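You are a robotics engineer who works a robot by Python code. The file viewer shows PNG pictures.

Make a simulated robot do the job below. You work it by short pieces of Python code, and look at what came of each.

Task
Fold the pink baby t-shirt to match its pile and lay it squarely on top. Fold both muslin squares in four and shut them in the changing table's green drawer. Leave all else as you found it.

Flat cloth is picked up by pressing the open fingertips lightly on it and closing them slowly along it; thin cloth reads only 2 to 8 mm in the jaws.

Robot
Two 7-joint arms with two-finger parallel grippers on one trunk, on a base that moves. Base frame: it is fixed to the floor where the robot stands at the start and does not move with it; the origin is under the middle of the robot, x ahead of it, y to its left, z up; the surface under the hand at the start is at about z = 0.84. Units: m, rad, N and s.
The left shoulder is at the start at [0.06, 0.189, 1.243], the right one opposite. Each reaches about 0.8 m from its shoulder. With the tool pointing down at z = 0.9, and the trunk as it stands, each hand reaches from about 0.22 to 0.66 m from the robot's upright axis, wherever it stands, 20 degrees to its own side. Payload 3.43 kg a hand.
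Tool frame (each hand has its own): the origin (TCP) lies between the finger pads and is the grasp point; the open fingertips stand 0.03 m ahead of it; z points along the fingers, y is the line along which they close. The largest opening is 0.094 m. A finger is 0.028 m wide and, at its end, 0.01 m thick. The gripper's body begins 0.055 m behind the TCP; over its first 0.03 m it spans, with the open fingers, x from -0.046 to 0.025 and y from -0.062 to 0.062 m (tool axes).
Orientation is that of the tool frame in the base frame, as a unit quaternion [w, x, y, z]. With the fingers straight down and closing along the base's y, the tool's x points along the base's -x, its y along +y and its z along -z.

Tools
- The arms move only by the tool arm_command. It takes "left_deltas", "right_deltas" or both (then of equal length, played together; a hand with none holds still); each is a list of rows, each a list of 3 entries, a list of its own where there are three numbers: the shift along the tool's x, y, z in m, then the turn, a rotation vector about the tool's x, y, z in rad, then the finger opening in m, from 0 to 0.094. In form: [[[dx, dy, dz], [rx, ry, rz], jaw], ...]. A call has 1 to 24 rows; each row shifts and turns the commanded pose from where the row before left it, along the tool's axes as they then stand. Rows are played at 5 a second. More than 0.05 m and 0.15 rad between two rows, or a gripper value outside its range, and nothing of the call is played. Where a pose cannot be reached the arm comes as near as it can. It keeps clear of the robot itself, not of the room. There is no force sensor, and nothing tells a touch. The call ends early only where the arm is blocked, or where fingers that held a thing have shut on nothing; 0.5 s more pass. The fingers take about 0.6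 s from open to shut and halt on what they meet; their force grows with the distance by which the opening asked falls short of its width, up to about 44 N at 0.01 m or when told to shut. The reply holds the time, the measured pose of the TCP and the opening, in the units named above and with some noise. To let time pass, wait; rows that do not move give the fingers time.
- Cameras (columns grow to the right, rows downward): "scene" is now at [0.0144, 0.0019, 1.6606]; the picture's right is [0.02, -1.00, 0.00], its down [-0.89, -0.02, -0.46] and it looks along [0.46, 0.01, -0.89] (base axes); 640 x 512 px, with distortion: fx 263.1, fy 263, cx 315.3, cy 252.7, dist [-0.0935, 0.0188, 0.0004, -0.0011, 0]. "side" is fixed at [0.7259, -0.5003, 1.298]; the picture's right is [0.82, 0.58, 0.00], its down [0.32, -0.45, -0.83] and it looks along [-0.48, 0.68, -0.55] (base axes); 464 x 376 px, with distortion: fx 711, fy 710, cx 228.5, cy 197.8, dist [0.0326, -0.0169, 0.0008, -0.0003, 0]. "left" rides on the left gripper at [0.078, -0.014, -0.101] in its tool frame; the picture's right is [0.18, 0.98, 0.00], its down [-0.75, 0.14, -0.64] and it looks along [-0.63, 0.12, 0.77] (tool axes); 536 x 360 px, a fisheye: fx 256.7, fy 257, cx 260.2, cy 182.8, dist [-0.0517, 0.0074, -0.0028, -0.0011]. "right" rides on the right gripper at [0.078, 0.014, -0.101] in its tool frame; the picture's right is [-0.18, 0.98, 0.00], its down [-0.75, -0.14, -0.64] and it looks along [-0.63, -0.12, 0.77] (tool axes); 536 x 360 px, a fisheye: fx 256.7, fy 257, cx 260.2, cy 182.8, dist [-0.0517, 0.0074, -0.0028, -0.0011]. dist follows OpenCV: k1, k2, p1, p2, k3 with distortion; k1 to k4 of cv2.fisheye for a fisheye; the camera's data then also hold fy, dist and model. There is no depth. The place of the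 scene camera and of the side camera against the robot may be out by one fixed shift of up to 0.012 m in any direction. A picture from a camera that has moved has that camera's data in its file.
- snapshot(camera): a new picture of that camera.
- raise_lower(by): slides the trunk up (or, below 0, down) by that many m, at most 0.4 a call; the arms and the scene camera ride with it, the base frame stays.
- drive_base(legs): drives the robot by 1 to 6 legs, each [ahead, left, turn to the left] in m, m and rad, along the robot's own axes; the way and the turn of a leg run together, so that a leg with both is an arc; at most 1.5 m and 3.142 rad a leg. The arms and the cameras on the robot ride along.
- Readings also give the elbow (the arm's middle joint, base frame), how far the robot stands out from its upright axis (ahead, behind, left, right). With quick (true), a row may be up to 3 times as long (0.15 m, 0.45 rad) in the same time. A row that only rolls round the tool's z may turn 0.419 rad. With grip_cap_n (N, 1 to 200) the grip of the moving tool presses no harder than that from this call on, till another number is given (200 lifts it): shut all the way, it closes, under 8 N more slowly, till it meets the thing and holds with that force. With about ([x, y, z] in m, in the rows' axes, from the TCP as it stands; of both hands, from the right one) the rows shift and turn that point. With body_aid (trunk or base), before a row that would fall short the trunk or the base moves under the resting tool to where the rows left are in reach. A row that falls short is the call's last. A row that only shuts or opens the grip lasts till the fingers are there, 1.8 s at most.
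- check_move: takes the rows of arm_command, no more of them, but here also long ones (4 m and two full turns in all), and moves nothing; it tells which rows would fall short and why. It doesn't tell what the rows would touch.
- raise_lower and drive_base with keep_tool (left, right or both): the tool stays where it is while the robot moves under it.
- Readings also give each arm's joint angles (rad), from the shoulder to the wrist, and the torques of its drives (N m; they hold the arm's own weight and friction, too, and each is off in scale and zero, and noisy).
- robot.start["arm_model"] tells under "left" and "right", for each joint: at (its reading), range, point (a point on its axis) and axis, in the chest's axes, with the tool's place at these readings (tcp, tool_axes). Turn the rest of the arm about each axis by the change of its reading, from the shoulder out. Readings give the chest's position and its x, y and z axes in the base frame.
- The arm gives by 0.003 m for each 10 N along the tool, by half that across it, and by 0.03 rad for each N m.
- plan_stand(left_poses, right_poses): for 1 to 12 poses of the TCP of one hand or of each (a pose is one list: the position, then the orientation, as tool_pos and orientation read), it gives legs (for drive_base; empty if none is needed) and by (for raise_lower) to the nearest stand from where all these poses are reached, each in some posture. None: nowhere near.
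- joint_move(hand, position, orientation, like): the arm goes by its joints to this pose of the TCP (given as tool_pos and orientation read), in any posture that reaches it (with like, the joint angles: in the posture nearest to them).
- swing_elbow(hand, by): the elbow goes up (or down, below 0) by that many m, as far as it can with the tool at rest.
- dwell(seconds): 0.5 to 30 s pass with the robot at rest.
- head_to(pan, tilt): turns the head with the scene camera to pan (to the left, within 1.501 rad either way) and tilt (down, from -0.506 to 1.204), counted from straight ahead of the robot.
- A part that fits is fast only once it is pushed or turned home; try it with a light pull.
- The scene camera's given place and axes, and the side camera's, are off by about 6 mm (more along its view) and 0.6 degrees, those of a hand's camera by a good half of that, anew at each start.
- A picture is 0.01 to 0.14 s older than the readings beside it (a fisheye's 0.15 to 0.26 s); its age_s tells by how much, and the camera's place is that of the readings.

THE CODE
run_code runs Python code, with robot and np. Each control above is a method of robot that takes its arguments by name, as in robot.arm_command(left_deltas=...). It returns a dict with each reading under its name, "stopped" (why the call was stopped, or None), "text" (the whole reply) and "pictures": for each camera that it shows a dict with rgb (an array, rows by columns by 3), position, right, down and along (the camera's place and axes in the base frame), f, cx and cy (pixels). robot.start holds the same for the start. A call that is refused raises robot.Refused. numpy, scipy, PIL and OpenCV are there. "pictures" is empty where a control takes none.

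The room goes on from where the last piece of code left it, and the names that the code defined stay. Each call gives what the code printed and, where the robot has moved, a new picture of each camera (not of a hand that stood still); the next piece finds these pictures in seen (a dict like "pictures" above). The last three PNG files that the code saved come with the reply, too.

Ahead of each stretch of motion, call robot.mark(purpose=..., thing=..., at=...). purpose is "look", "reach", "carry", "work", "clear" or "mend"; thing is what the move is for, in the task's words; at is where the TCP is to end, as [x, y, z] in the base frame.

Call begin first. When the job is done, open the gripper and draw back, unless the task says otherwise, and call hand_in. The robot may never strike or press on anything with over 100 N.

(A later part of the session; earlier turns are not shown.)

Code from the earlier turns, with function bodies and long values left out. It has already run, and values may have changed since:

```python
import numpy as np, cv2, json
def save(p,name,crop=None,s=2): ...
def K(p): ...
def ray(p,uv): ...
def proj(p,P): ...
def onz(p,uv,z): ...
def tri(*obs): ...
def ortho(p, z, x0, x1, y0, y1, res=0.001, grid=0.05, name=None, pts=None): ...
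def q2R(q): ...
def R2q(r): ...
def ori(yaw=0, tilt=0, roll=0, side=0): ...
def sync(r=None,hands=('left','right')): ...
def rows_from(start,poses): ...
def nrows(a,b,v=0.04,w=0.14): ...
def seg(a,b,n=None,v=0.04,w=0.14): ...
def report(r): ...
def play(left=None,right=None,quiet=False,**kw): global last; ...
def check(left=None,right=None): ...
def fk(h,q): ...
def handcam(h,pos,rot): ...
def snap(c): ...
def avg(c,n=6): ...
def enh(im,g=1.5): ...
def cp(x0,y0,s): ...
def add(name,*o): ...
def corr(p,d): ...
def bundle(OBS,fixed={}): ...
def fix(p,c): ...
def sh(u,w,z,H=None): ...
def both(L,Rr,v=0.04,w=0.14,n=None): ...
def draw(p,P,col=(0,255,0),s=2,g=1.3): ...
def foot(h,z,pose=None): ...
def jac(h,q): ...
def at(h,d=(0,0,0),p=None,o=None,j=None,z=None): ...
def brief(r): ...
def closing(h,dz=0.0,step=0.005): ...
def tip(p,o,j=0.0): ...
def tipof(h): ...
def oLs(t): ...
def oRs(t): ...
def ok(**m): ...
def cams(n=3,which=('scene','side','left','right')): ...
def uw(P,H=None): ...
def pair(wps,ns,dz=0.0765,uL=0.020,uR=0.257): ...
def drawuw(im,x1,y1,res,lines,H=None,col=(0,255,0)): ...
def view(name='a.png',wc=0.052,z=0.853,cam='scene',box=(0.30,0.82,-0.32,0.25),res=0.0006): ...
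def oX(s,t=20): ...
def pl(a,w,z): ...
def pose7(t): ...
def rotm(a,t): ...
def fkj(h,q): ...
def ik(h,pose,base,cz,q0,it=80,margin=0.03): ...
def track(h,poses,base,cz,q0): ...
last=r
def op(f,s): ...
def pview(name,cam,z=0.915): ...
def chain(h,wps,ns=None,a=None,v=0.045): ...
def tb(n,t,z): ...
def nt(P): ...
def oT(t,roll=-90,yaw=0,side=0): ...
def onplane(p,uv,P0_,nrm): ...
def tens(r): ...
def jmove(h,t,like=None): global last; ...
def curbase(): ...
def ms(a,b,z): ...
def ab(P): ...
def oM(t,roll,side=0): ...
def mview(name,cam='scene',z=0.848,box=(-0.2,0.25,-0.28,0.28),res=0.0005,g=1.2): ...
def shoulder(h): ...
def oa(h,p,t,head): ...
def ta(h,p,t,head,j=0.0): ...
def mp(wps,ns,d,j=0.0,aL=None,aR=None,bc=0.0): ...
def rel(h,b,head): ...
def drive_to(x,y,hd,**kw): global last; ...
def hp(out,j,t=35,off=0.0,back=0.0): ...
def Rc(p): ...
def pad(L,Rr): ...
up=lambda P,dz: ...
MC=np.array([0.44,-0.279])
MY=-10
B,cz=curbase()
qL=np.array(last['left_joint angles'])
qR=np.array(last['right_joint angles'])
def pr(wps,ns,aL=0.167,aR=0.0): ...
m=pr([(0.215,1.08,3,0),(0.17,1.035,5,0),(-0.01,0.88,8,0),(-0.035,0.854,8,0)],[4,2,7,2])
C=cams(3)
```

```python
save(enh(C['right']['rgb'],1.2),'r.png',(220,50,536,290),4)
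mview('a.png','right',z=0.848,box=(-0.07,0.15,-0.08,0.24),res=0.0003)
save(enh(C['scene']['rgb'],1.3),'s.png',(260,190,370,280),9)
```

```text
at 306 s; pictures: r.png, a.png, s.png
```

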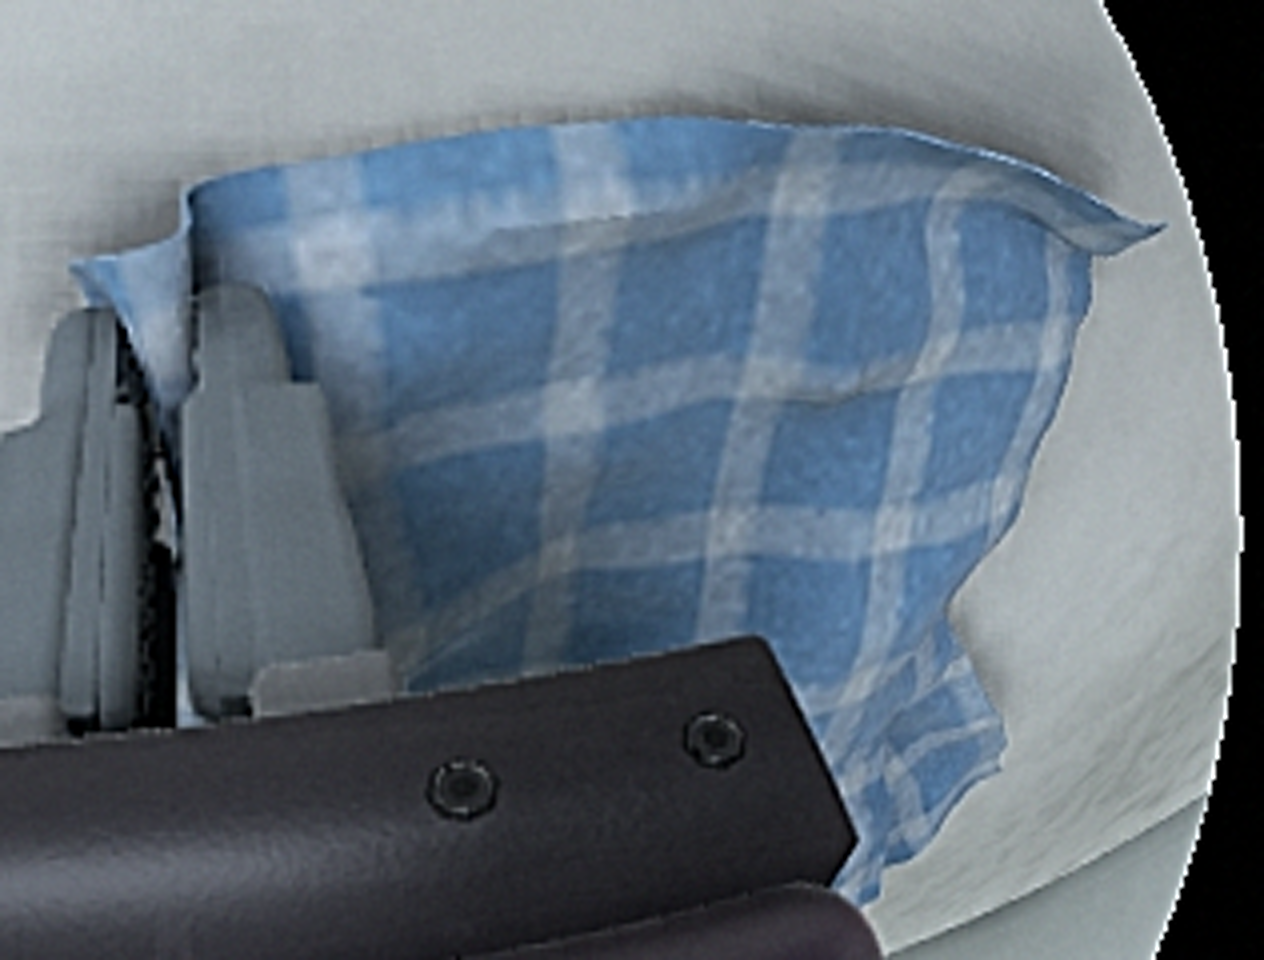

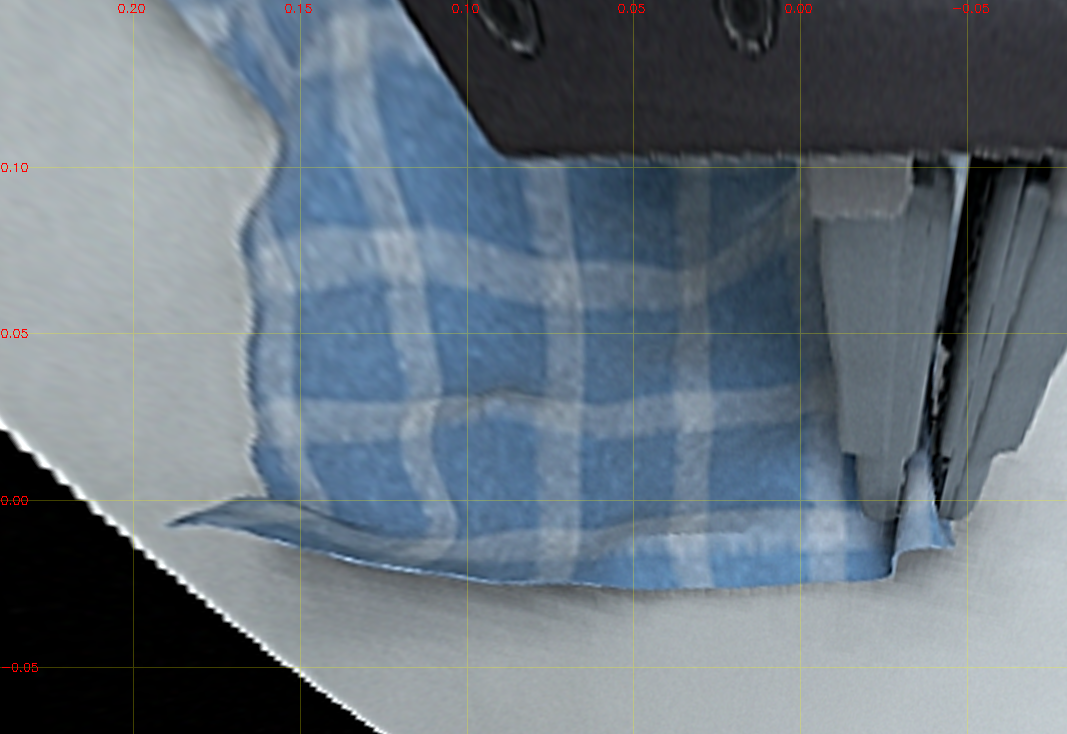

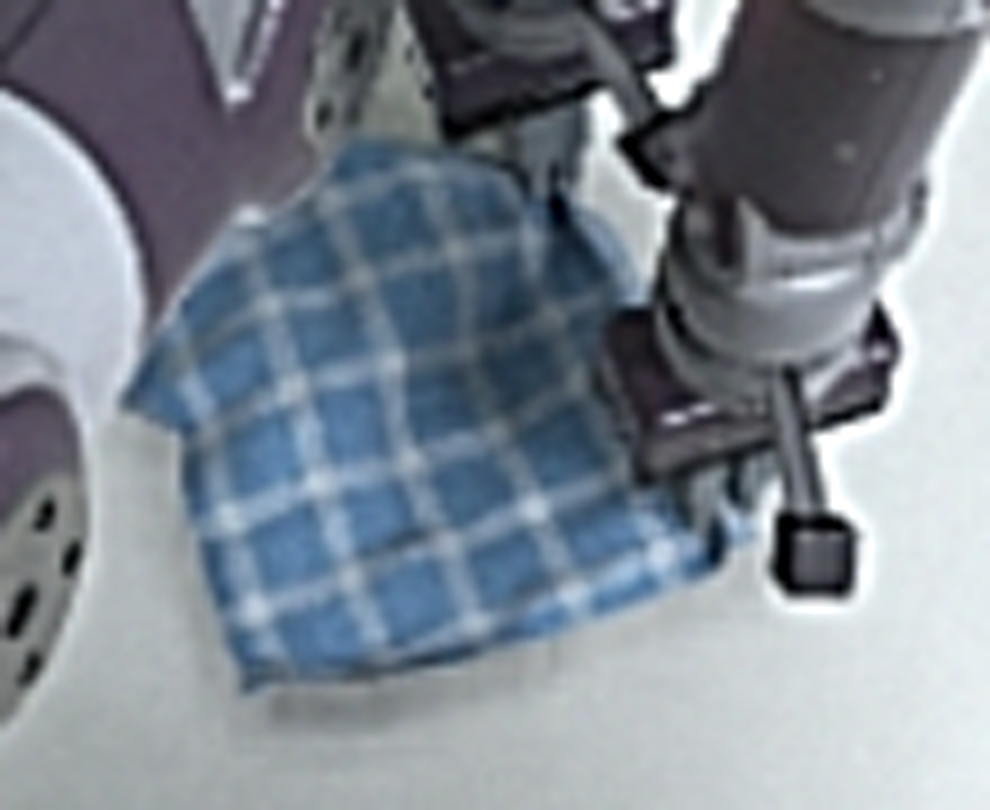

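```python
f_=cp(260,190,9); g_=cp(220,50,4)
X=tri((C['scene'],f_(243,694)),(C['right'],g_(1163,228))); print(X)
X=X[0] if isinstance(X,tuple) else X
print(ab(X))
for s_,r_ in (((375,672),(960,150)),((488,640),(815,130)),((590,612),(590,124))):
    Y=tri((C['scene'],f_(*s_)),(C['right'],g_(*r_))); print(Y, ab(Y[0] if isinstance(Y,tuple) else Y))
for s_,r_ in (((258,610),(1055,340)),((350,583),(935,358)),((445,548),(770,380))):
    Y=tri((C['scene'],f_(*s_)),(C['right'],g_(*r_))); print(Y, ab(Y[0] if isinstance(Y,tuple) else Y))
```

```text
(array([ 0.4497, -0.1177,  0.865 ]), [0.0015, 0.0015])
[[-0.0185  0.1606  0.865 ]]
(array([ 0.4393, -0.1666,  0.846 ]), [0.0002, 0.0002]) [[-0.0202  0.1106  0.846 ]]
(array([ 0.4251, -0.2073,  0.8559]), [0.0006, 0.0006]) [[-0.0272  0.068   0.8559]]
(array([ 0.4154, -0.2458,  0.8578]), [0.0003, 0.0003]) [[-0.03    0.0285  0.8578]]
(array([ 0.4804, -0.1395,  0.8558]), [0.0007, 0.0007]) [[0.0156 0.1444 0.8558]]
(array([ 0.475 , -0.1758,  0.8547]), [0.0022, 0.0022]) [[0.0165 0.1077 0.8547]]
(array([ 0.4703, -0.2147,  0.8535]), [0.0021, 0.0021]) [[0.0187 0.0686 0.8535]]
at 306 s; pictures: none, as the robot has not moved
```

```python
L_=[at('left',j=0.012),at('left',j=0.02)]; L_+=chain('left',[ta('left',ms(0.167,-0.042,0.90),8,MY,0.02),ta('left',ms(0.14,0.12,0.98),0,MY-35,0.03),ta('left',ms(0.07,0.33,0.99),0,MY-90,0.04)],[2,4,5],a=L_[-1])
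Rr_=[at('right',j=0.015),at('right',j=0.024)]; Rr_+=chain('right',[ta('right',ms(0.0,-0.042,0.90),3,MY,0.026),ta('right',ms(-0.01,0.02,0.93),0,MY+40,0.035),ta('right',ms(-0.012,0.142,0.915),0,MY+90,0.04)],[2,5,6],a=Rr_[-1])
m=pad(L_,Rr_); print(len(L_),len(Rr_))
qL=np.array(last['left_joint angles']); qR=np.array(last['right_joint angles'])
for (a,e),(b,e2) in list(zip(track('left',m['left'],B,cz,qL),track('right',m['right'],B,cz,qR)))[::3]: print(np.round(a,2),round(e,4),np.round(b,2),round(e2,4))
if ok(**m):
    robot.mark(purpose='mend',thing='blue muslin square',at=[float(a) for a in m['right'][-1][0]])
    r=play(**m)
    C=cams(3)
    save(enh(C['right']['rgb'],1.2),'r.png',None,2)
    mview('a.png','scene',z=0.849,box=(-0.12,0.3,-0.12,0.3))
    mview('b.png','left',z=0.849,box=(-0.12,0.3,-0.12,0.3))
```

```text
16 16
[-0.36  1.43  0.1   0.76  0.    0.72  0.75] 0.0001 [-0.28  1.01  0.23  1.71  0.01  0.12 -0.12] 0.0
[-0.37  1.31  0.1   0.83  0.    0.76  0.76] 0.0 [-0.26  0.89  0.19  1.78  0.    0.23 -0.13] 0.0
[-0.25  0.94  0.25  1.23  0.03  0.67  0.25] 0.0 [-0.35  0.84  0.18  1.81  0.01  0.29 -0.47] 0.0
[-0.11  0.69  0.34  1.51  0.    0.61 -0.25] 0.0 [-0.46  0.82  0.17  1.82  0.    0.33 -0.75] 0.0
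[ 0.06  0.5   0.43  1.75 -0.    0.46 -0.83] 0.0 [-0.59  0.85  0.17  1.79  0.    0.34 -0.99] 0.0
[ 0.3   0.37  0.49  1.93 -0.    0.35 -1.48] 0.0 [-0.72  0.9   0.15  1.73  0.    0.37 -1.24] 0.0
every row is in reach
left [0.5665 0.0342 1.0198] err [ 0.0003  0.0004 -0.0002] rot 0.010 gap 0.0402 q [ 0.31  0.35  0.5   1.93  0.02  0.35 -1.52] tau [  1.4 -11.   -7.8  -1.1   0.1   0.1   0. ]
right [ 0.4538 -0.1365  0.9451] err [0.001  0.0006 0.0001] rot 0.006 gap 0.0411 q [-0.73  0.88  0.18  1.7  -0.    0.39 -1.23] tau [ -1.  -14.2  -8.3  -2.3  -0.1  -0.    0.1]
t 310.1 base [0.0996, -0.0121, -0.563] chest z 1.2409 stopped None
at 310 s; pictures: scene, right, left, side, r.png, a.png, b.png
```

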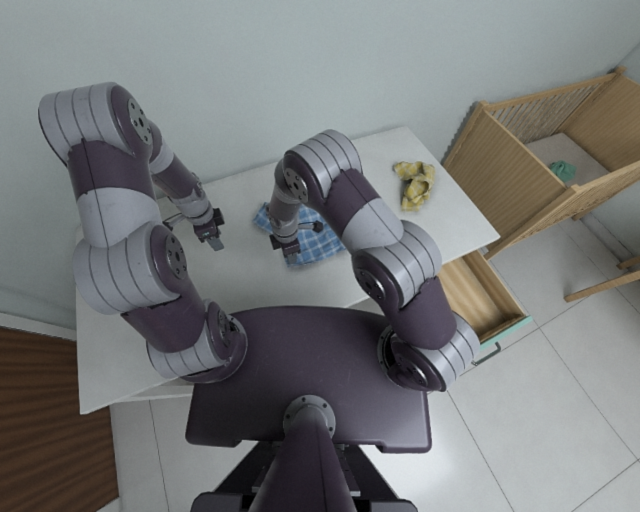

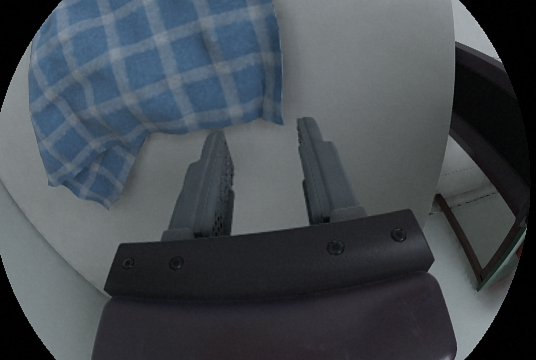

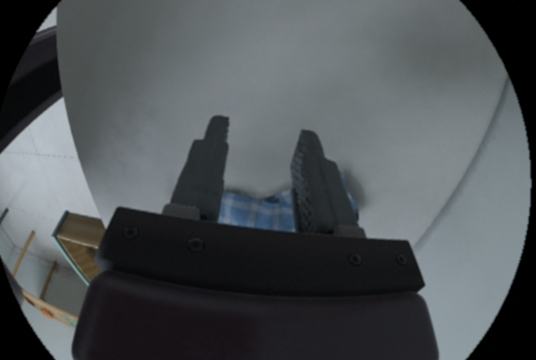

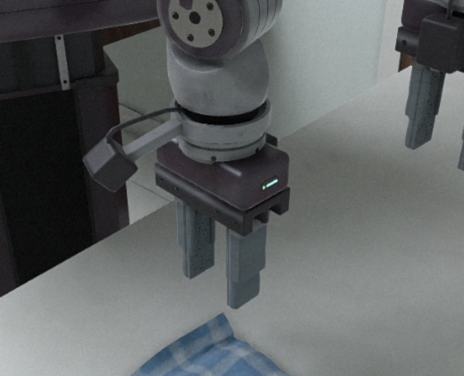

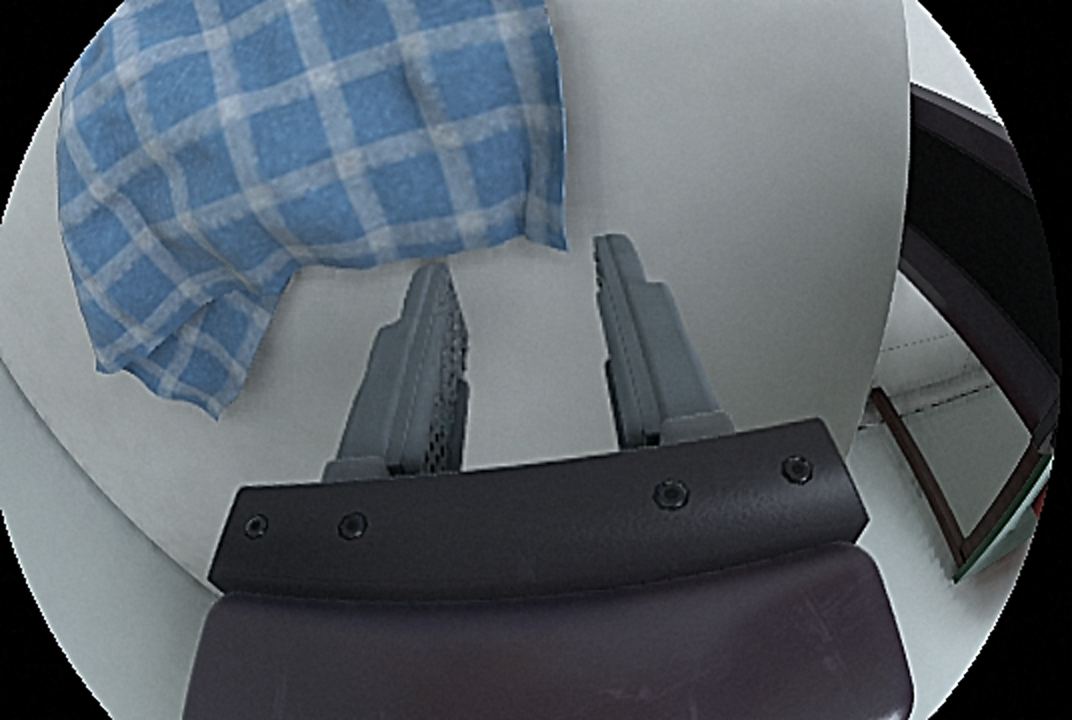

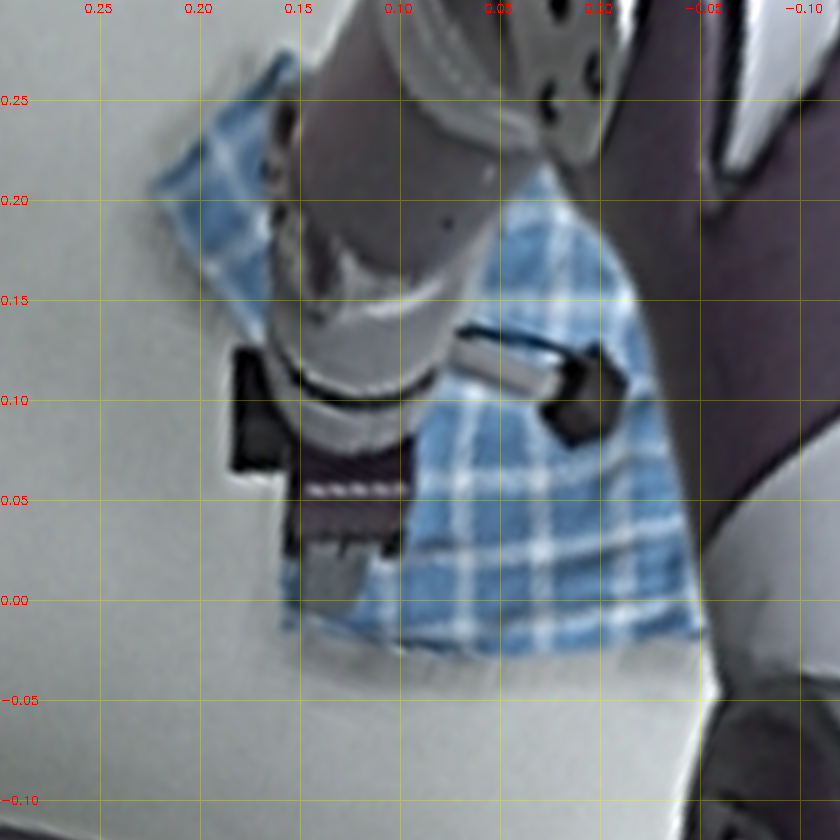

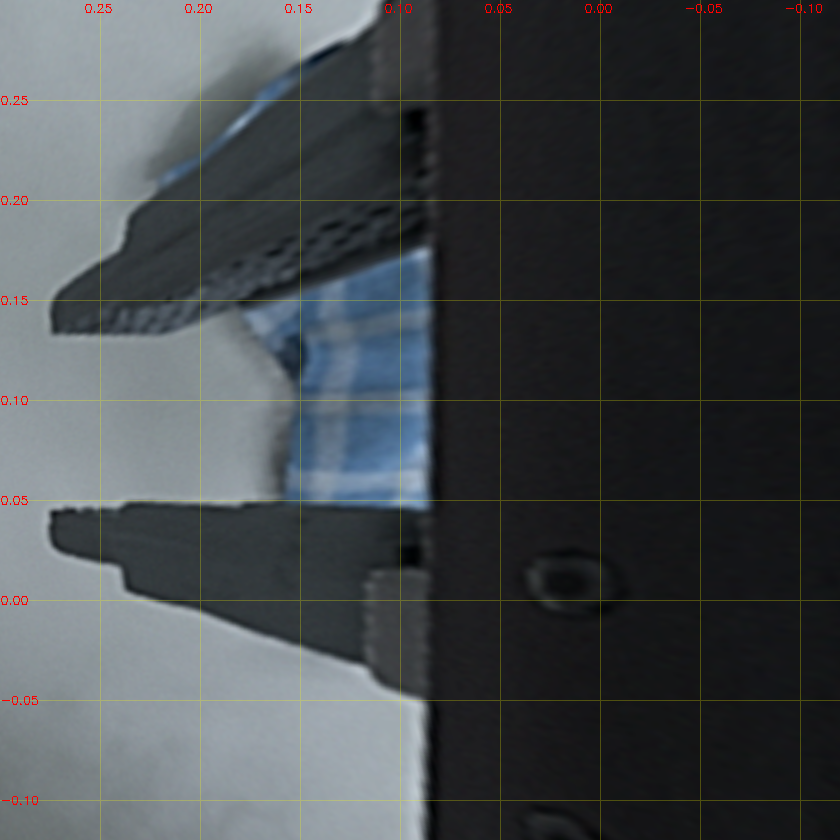

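```python
save(enh(C['side']['rgb'],1.3),'d.png',(120,280,320,376),6)
g_=cp(0,0,2)
Y=tri((C['side'],(223,314)),(C['right'],g_(567,249)),(C['scene'],cp(260,190,9)(243,694))); print(Y,ab(Y[0]))
Y=tri((C['side'],(234,337)),(C['right'],g_(525,236))); print(Y,ab(Y[0]))
```

```text
(array([ 0.4463, -0.1157,  0.862 ]), [0.0029, 0.0042, 0.0028]) [[-0.0221  0.1619  0.862 ]]
(array([ 0.4596, -0.1154,  0.8386]), [0.0017, 0.0017]) [[-0.0091  0.1645  0.8386]]
at 310 s; pictures: d.png
```

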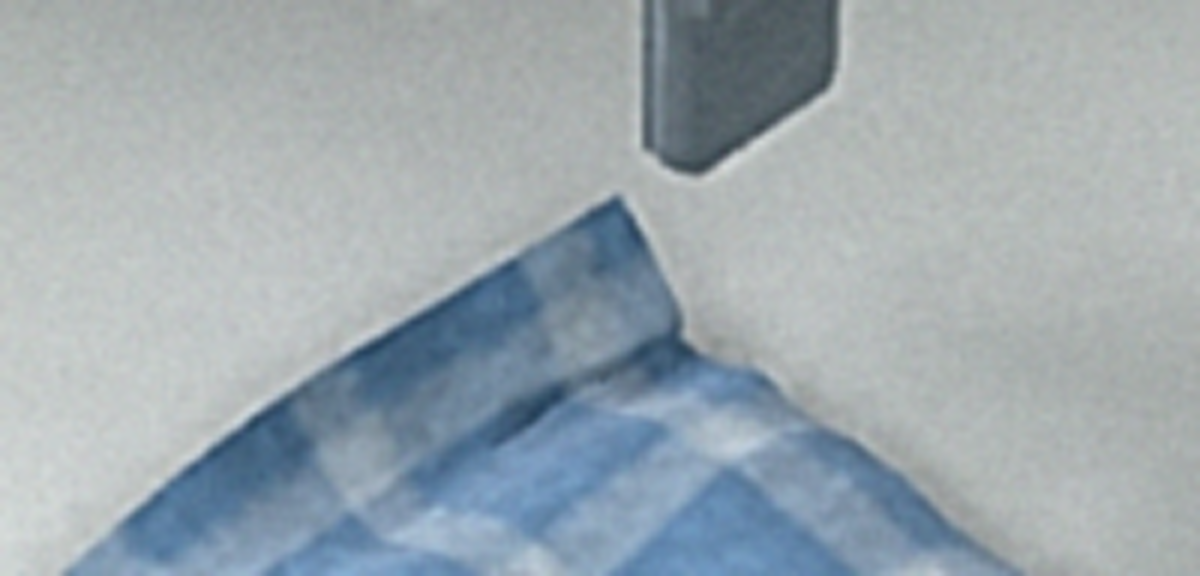

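```python
G=ta('right',ms(-0.012,0.143,0.848),0,MY+90,0.036)
robot.mark(purpose='mend',thing='blue muslin square',at=[float(a) for a in G[0]])
r=play(right=chain('right',[up(G,0.015),G],[2,1]),quiet=True); brief(r)
r=play(right=[at('right',j=j) for j in (0.026,0.016,0.0,0.0)],quiet=True); print(r['right_finger_gap'])
if r['right_finger_gap']>0.0008:
    r=play(right=chain('right',[ta('right',ms(-0.012,0.13,0.90),0,MY+90),ta('right',ms(-0.005,0.04,0.99),0,MY+90),ta('right',ms(0.0,-0.05,1.01),0,MY+90)],[2,3,3]))
C=cams(3)
save(enh(C['side']['rgb'],1.3),'d.png',None,2)
mview('a.png','scene',z=0.849,box=(-0.12,0.3,-0.12,0.3))
```

```text
l z 1.0197 dz -0.0003 tau [-11.4  -8.   -1.3] | r z 0.8784 dz +0.0004 tau [-14.8  -8.1  -1.9]
0.009
left [0.567  0.0345 1.0195] err [ 0.0008  0.0007 -0.0005] rot 0.007 gap 0.0402 q [ 0.31  0.36  0.5   1.92  0.01  0.35 -1.51] tau [  0.8 -10.8  -7.3  -1.5   0.1   0.1   0.1]
right [ 0.4318 -0.3281  1.041 ] err [0.0005 0.0001 0.001 ] rot 0.003 gap 0.009 q [-0.25  0.63  0.15  1.8   0.    0.56 -1.71] tau [ -0.9 -12.2  -8.9  -3.6  -0.2   0.1   0.1]
t 320.1 base [0.0996, -0.0121, -0.563] chest z 1.2408 stopped None
at 320 s; pictures: scene, right, side, d.png, a.png
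```

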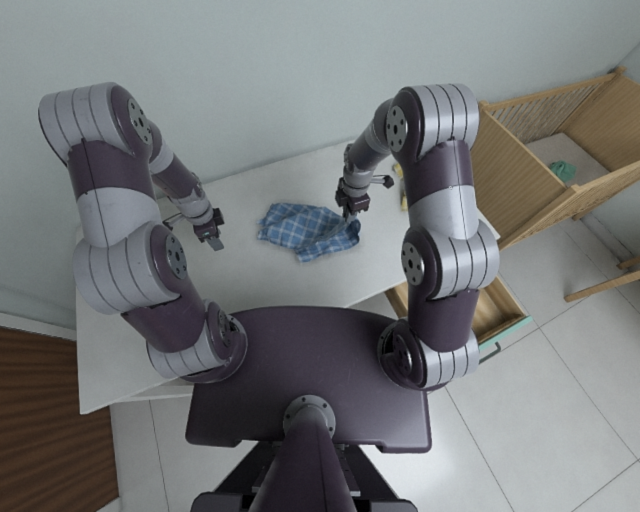

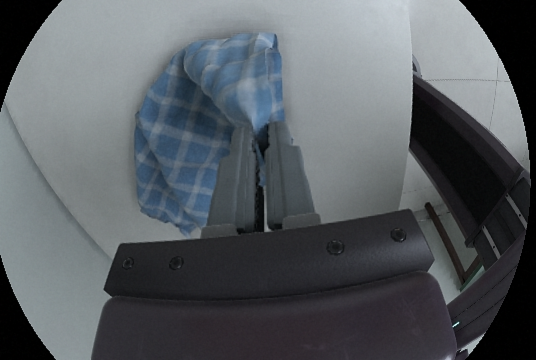

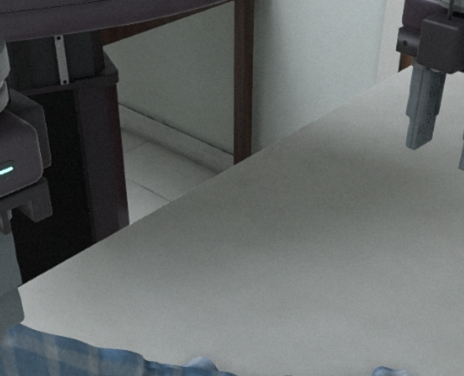

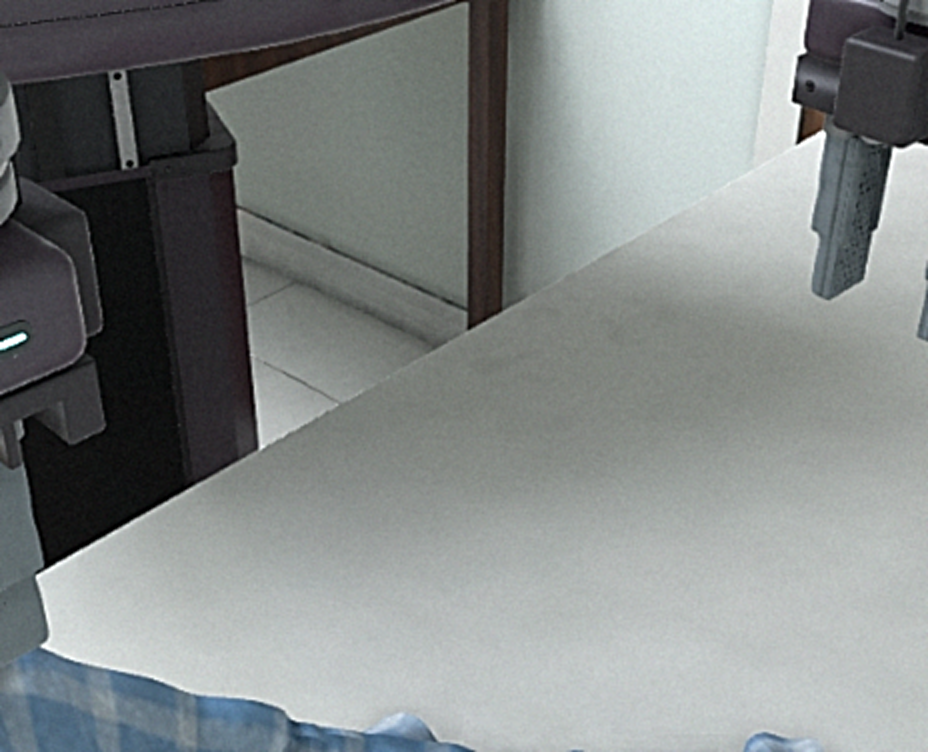

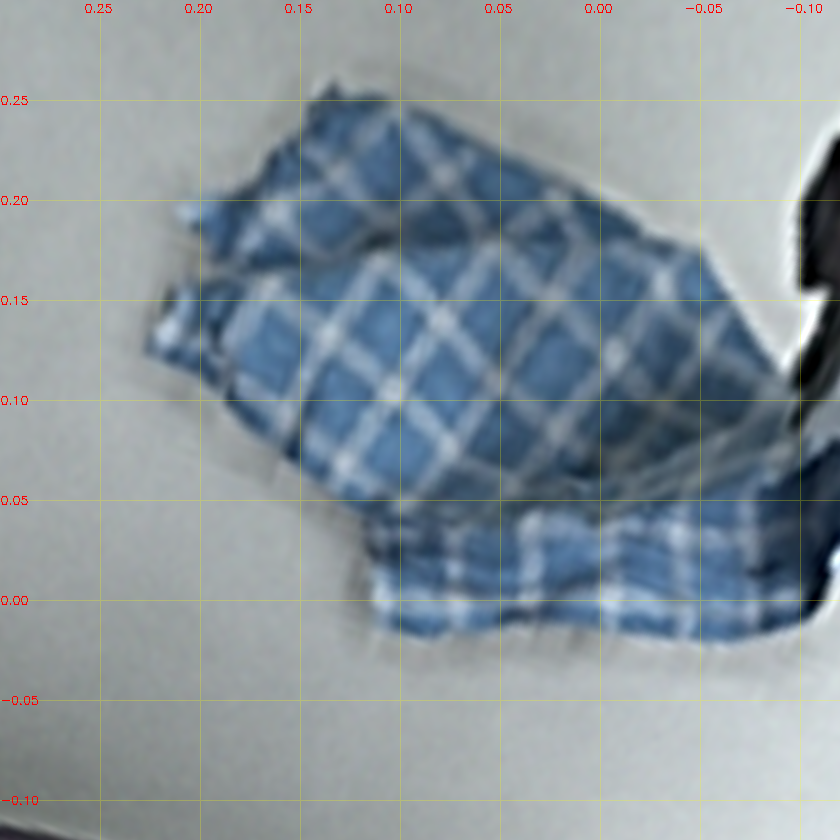

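```python
print(last['text'])
save(enh(C['right']['rgb'],1.3),'r.png',(170,20,370,250),4)
save(enh(C['scene']['rgb'],1.3),'s.png',(245,180,385,280),8)
```

```text
time: 320.1
left_tool_pos: [0.567, 0.0345, 1.0195]
left_orientation: [0.003, 0.767, 0.642, -0.001]
left_finger_gap: 0.0402
left_joint angles: [0.312, 0.356, 0.504, 1.925, 0.014, 0.351, -1.511]
left_joint torques: [0.81, -10.81, -7.32, -1.52, 0.13, 0.06, 0.08]
left_elbow: [0.4411, 0.067, 1.4669]
right_tool_pos: [0.4318, -0.3281, 1.041]
right_orientation: [-0.001, -0.643, 0.766, 0.001]
right_finger_gap: 0.009
right_joint angles: [-0.246, 0.627, 0.154, 1.801, 0.0, 0.56, -1.714]
right_joint torques: [-0.94, -12.22, -8.87, -3.56, -0.22, 0.1, 0.06]
right_elbow: [0.2661, -0.274, 1.4581]
right joints allow a turn about the tool's z of: [4.712, -1.222]
trunk travel left (down, up): [-0.813, 0.177]
robot x, y, heading: [0.0996, -0.0121, -0.563]
stands out: [0.51, 0.26, 0.38, 0.27]
chest position: [0.0996, -0.0115, 1.2408]
chest axes: [[0.8458, -0.5335, -0.0017], [0.5335, 0.8458, -0.0009], [0.0019, -0.0002, 1.0]]
head pan, tilt: [0.024, 1.093]
at 320 s; pictures: r.png, s.png
```

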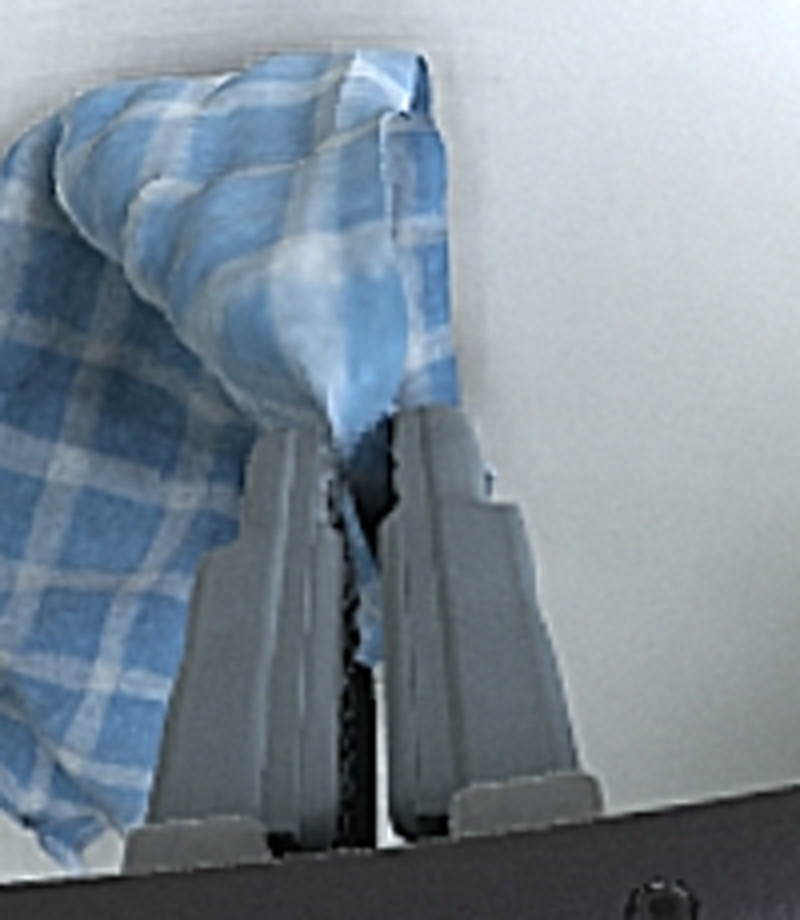

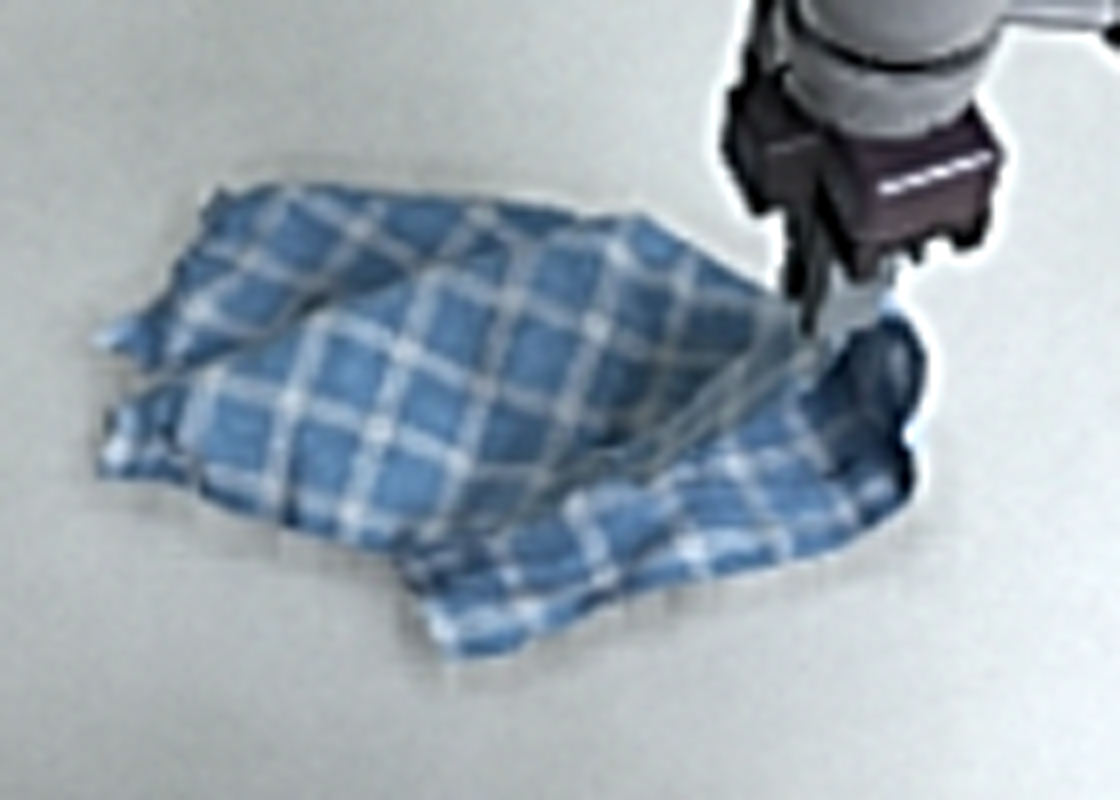

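```python
r=play(right=[at('right')],grip_cap_n=200,quiet=True); print(r['right_finger_gap'],r['time'])
H=ta('left',ms(-0.002,0.10,0.905),0,MY-90,0.04)
L_=chain('left',[ta('left',ms(0.02,0.16,0.945),0,MY-90,0.04),H],[4,2])
for a,e in track('left',L_,B,cz,np.array(last['left_joint angles'])): print(np.round(a,2),round(e,4))
if ok(left=L_):
    robot.mark(purpose='reach',thing='blue muslin square',at=[float(a) for a in H[0]])
    r=play(left=L_)
    C=cams(3)
    save(enh(C['left']['rgb'],1.3),'l.png',None,2)
    mview('a.png','left',z=0.849,box=(-0.08,0.12,0.0,0.24),res=0.0003)
```

```text
0.009 320.6
[ 0.19  0.37  0.52  1.93 -0.    0.32 -1.37] 0.0
[ 0.08  0.39  0.53  1.92  0.    0.29 -1.26] 0.0
[-0.03  0.42  0.54  1.9   0.    0.28 -1.15] 0.0
[-0.14  0.46  0.54  1.87  0.    0.27 -1.05] 0.0
[-0.24  0.51  0.54  1.82  0.    0.28 -0.95] 0.0
[-0.33  0.58  0.54  1.76  0.    0.27 -0.86] 0.0
[-0.41  0.66  0.54  1.68  0.    0.26 -0.78] 0.0
every row is in reach
left [ 0.4554 -0.1797  0.9352] err [0.     0.0005 0.0002] rot 0.003 gap 0.0402 q [-0.4   0.65  0.55  1.69 -0.    0.26 -0.78] tau [  1.7 -13.7  -7.5  -0.9   0.2  -0.    0.1]
right [ 0.4314 -0.3284  1.0409] err [ 0.0001 -0.0002  0.0009] rot 0.003 gap 0.009 q [-0.25  0.63  0.15  1.8  -0.    0.56 -1.71] tau [ -0.6 -12.3  -8.7  -3.7  -0.2   0.1  -0. ]
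t 322.6 base [0.0996, -0.0121, -0.563] chest z 1.2409 stopped None
at 323 s; pictures: scene, left, side, l.png, a.png
```

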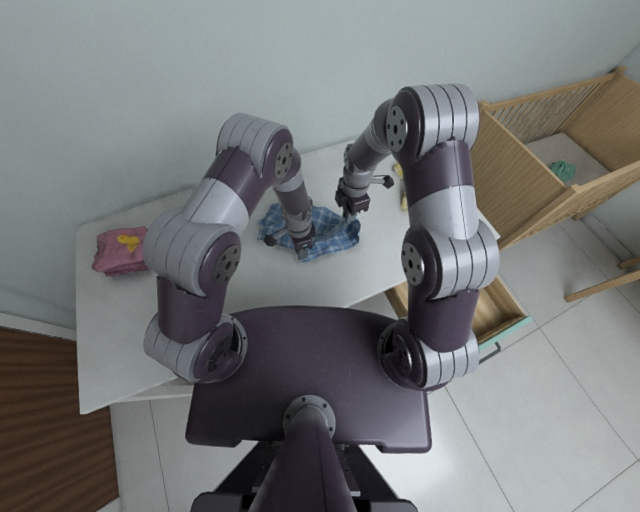

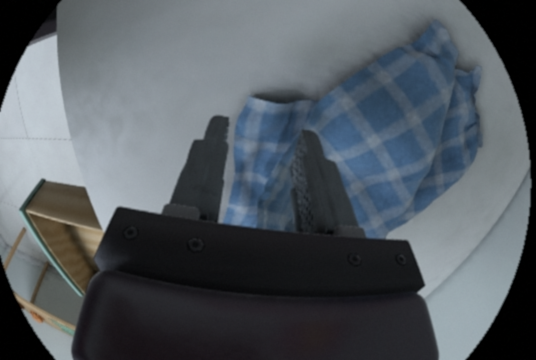

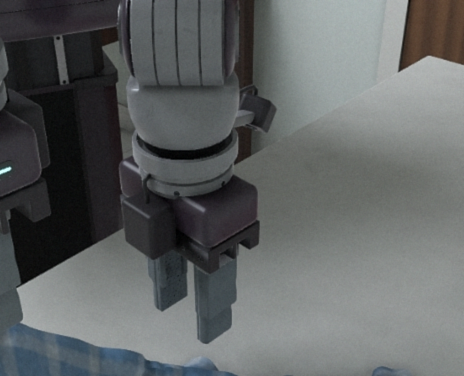

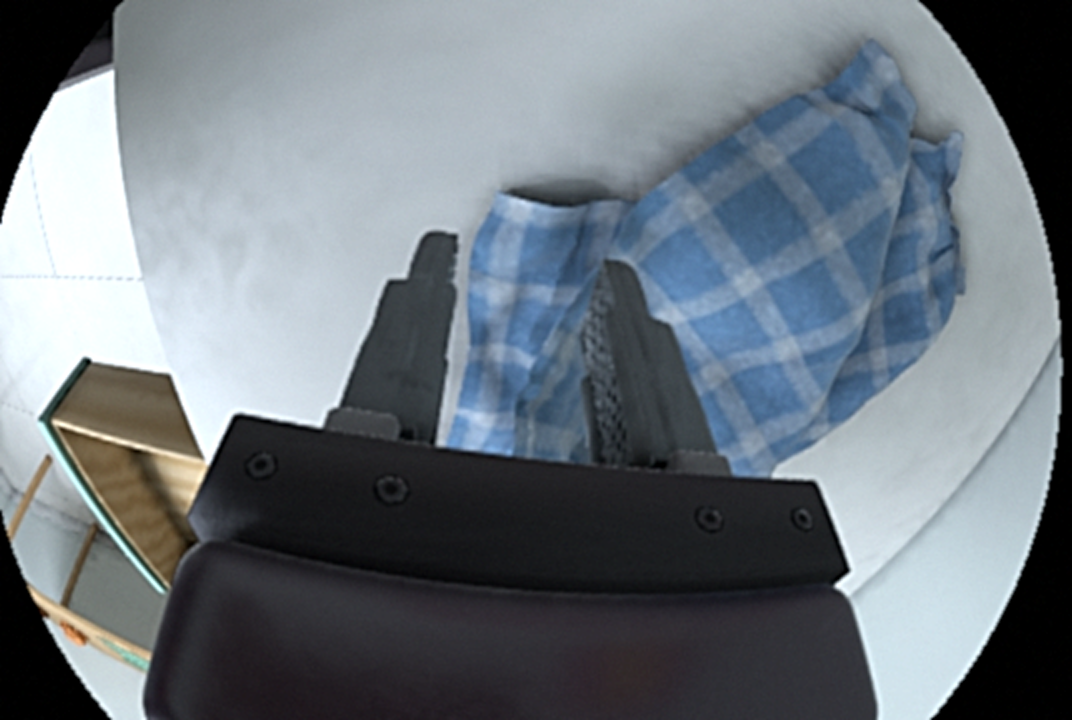

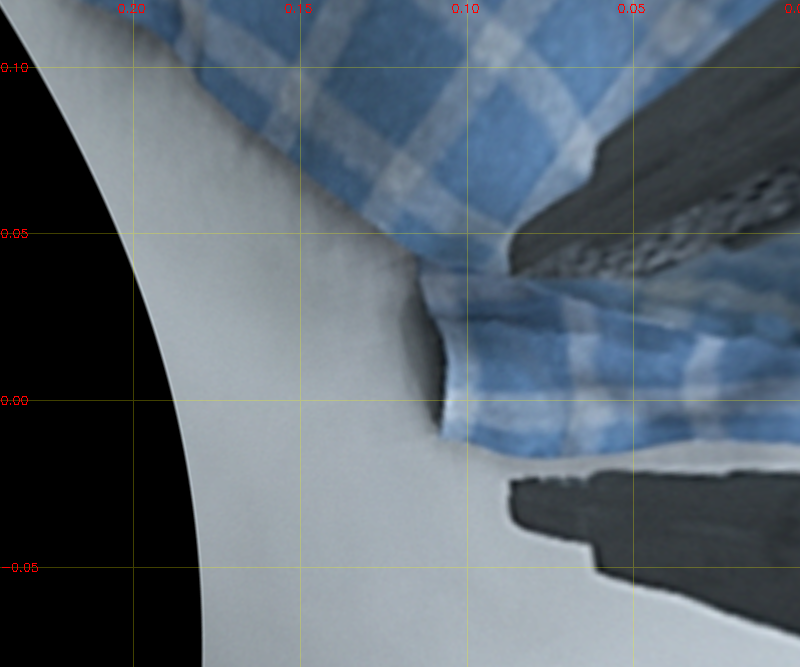

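```python
G=ta('left',ms(-0.004,0.093,0.8415),0,MY-90,0.036)
robot.mark(purpose='reach',thing='blue muslin square',at=[float(a) for a in G[0]])
r=play(left=chain('left',[up(G,0.012),G],[2,2]),quiet=True); brief(r)
dz=r['left_tool_pos'][2]-G[0][2]
def shut(h,dz=0.0,js=(0.028,0.020,0.012,0.0,0.0)): return [at(h,d=(0,0,dz),j=j) for j in js]
r=play(left=shut('left',dz-0.0016),quiet=True); brief(r); print(r['left_finger_gap'],r['time'])
```

```text
l z 0.8722 dz +0.0007 tau [-13.4  -6.6  -0.1] | r z 1.0409 dz +0.0009 tau [-12.3  -8.7  -3.7]
l z 0.8720 dz +0.0014 tau [-11.9  -5.6   0.4] | r z 1.0409 dz +0.0009 tau [-12.8  -8.6  -3.3]
0.0019 339.8
at 340 s; pictures: scene, left, side
```

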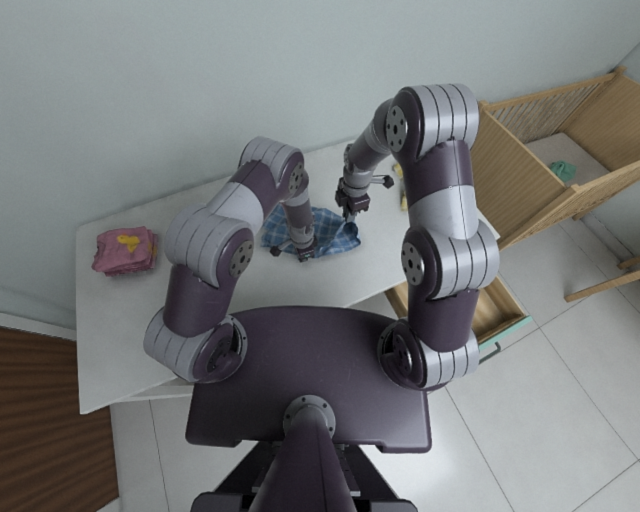

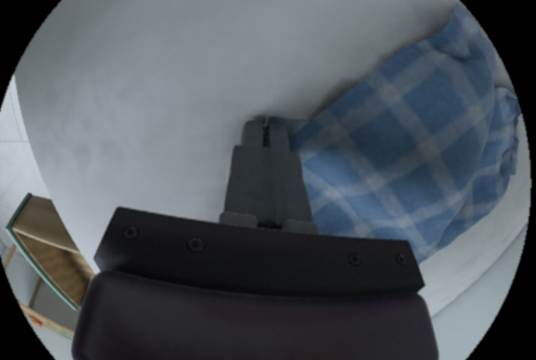

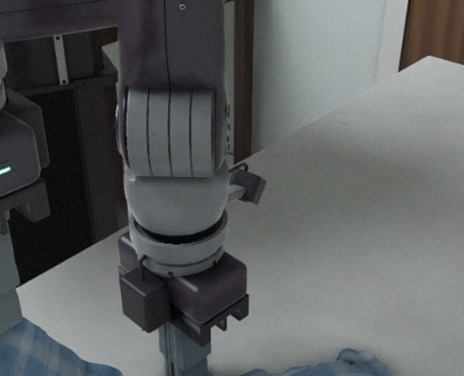

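```python
MC=np.array([0.489,-0.257]); MY=-32
print(ab(tipof('left')),ab(tipof('right')))
L_=chain('left',[ta('left',ms(-0.07,0.07,0.93),0,-104),ta('left',ms(-0.09,0.14,1.10),6,-112),ta('left',ms(-0.11,0.18,1.275),20,MY-90)],[4,10,11])
Rr_=chain('right',[ta('right',ms(-0.02,-0.12,1.03),0,48),ta('right',ms(-0.07,-0.16,1.13),8,-34),ta('right',ms(-0.11,-0.18,1.275),20,MY-90)],[4,10,11])
m=pad(L_,Rr_); print(len(L_),len(Rr_))
qL=np.array(last['left_joint angles']); qR=np.array(last['right_joint angles'])
for (a,e),(b,e2) in list(zip(track('left',m['left'],B,cz,qL),track('right',m['right'],B,cz,qR)))[::3]: print(np.round(a,2),round(e,4),np.round(b,2),round(e2,4))
good=ok(left=m['left'][:24],right=m['right'][:24])
```

```text
[[-0.0684  0.0401  0.8406]] [[-0.0112 -0.091   1.01  ]]
25 25
[-0.41  0.78  0.57  1.59  0.    0.2  -0.79] 0.0 [-0.22  0.61  0.16  1.82  0.    0.56 -1.6 ] 0.0002
[-0.35  0.57  0.54  1.74  0.    0.29 -0.9 ] 0.0 [-0.17  0.56  0.15  1.87  0.    0.57 -1.23] 0.0002
[-0.3   0.39  0.52  1.88 -0.02  0.32 -0.97] 0.0 [-0.14  0.43  0.15  1.97  0.04  0.55 -0.87] 0.0
[-0.25  0.23  0.48  1.98 -0.02  0.39 -1.07] 0.0 [-0.11  0.31  0.14  2.07  0.05  0.55 -0.47] 0.0
[-0.19  0.08  0.42  2.06 -0.01  0.49 -1.18] 0.0 [-0.08  0.19  0.11  2.15  0.02  0.57 -0.04] 0.0
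[-0.15 -0.06  0.35  2.12 -0.02  0.59 -1.26] 0.0 [-0.05  0.07  0.07  2.2   0.05  0.62  0.32] 0.0
[-0.12 -0.18  0.29  2.15 -0.03  0.68 -1.33] 0.0 [-0.02 -0.05  0.02  2.24  0.08  0.69  0.69] 0.0
[-0.09 -0.28  0.21  2.15 -0.02  0.78 -1.41] 0.0 [-0.01 -0.15 -0.03  2.26  0.06  0.77  1.11] 0.0
[-0.04 -0.28  0.01  2.2  -0.01  0.87 -1.52] 0.0001 [-0.02 -0.23 -0.09  2.25  0.01  0.87  1.58] 0.0
every row is in reach
at 340 s; pictures: scene, side
```

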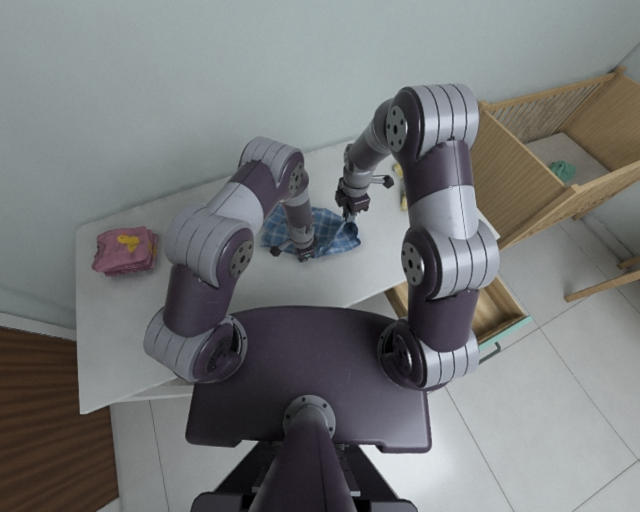

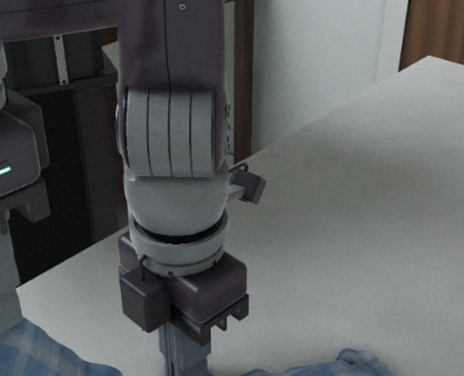

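```python
robot.mark(purpose='work',thing='blue muslin square',at=[float(a) for a in m['right'][-1][0]])
r=play(**m)
C=cams(3)
save(enh(C['scene']['rgb'],1.3),'s.png',(120,100,520,340),3)
save(np.hstack([enh(C['left']['rgb'],1.3),enh(C['right']['rgb'],1.3)]),'h.png',None,1.3)
```

```text
STOPPED time: 341.6
left_tool_pos: [0.4718, -0.1447, 0.9973]
left_orientation: [0.011, 0.799, 0.602, 0.003]
left_finger_gap: 0.0019
left_joint angles: [-0.305, 0.428, 0.536, 1.848, -0.016, 0.307, -0.967]
left_joint torques: [0.54, -11.88, -7.71, -1.32, 0.07, 0.06, 0.06]
left_elbow: [0.3879, -0.0481, 1.4479]
right_tool_pos: [0.3941, -0.3502, 1.0832]
right_orientation: [0.016, -0.257, 0.966, -0.002]
right_finger_gap: 0.0
right_joint angles: [-0.154, 0.449, 0.164, 1.936, 0.03, 0.564, -0.955]
right_joint torques: [-0.78, -11.52, -7.98, -3.26, -0.18, -0.03, 0.0]
right_elbow: [0.22, -0.2778, 1.494]
left joints allow a turn about the tool's z of: [1.92, -3.84]
right joints allow a turn about the tool's z of: [3.84, -1.92]
trunk travel left (down, up): [-0.813, 0.177]
robot x, y, heading: [0.0996, -0.0121, -0.563]
stands out: [0.49, 0.26, 0.27, 0.27]
chest position: [0.0992, -0.0124, 1.2408]
chest axes:
left [ 0.4718 -0.1447  0.9973] err [-0.0109 -0.049  -0.1156] rot 0.115 gap 0.0019 q [-0.3   0.43  0.54  1.85 -0.02  0.31 -0.97] tau [  0.5 -11.9  -7.7  -1.3   0.1   0.1   0.1]
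right [ 0.3941 -0.3502  1.0832] err [ 0.0462  0.0029 -0.0665] rot 0.974 gap 0.0 q [-0.15  0.45  0.16  1.94  0.03  0.56 -0.96] tau [ -0.8 -11.5  -8.   -3.3  -0.2  -0.    0. ]
t 341.6 base [0.0996, -0.0121, -0.563] chest z 1.2408 stopped stopped in row 7 (right hand): the held thing left the tool; the commanded pose is now the measured one
Traceback (most recent call last):
  File "code109", line 2, in <module>
    r=play(**m)
  File "code3", line 47, in play
    print('STOPPED',r['text'][:900]); report(r); sync(r,list(L)); raise RuntimeError('stopped')
                                                                  ^^^^^^^^^^^^^^^^^^^^^^^^^^^^^
RuntimeError: stopped
at 342 s; pictures: scene, right, left, side
```

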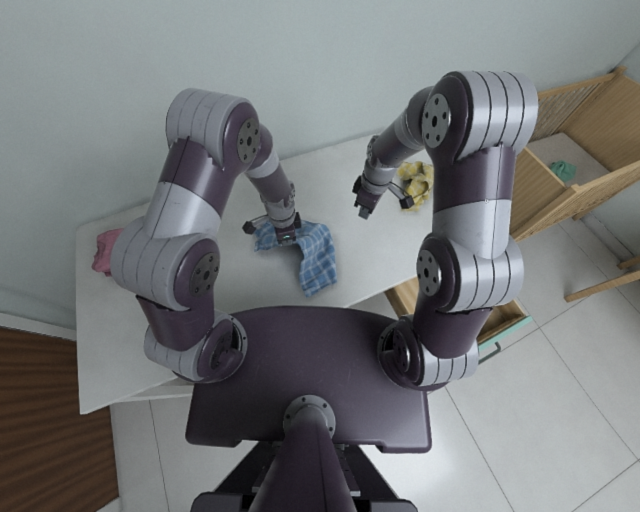

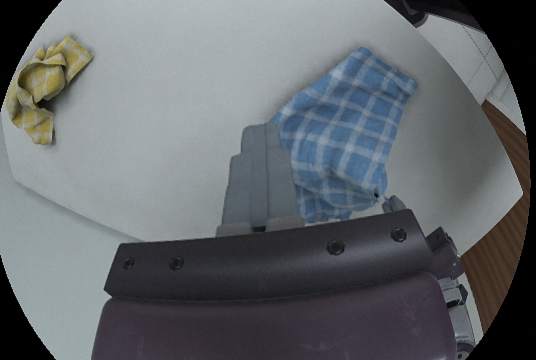

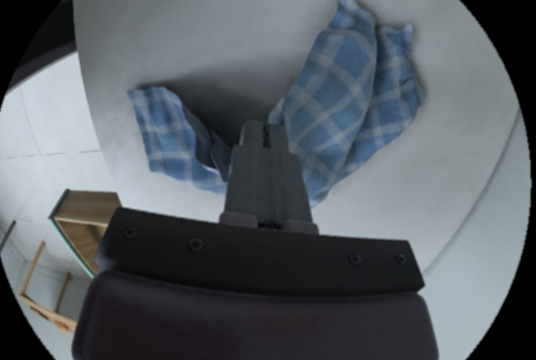

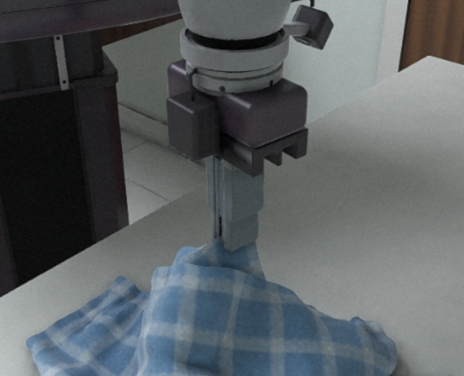

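```python
C=cams(3)
save(enh(C['right']['rgb'],1.3),'r.png',(250,20,450,240),4)
save(enh(C['side']['rgb'],1.3),'d.png',(0,200,464,376),2.5)
mview('a.png','scene',z=0.849,box=(-0.28,0.14,-0.15,0.27))
```

```text
at 342 s; pictures: r.png, d.png, a.png
```

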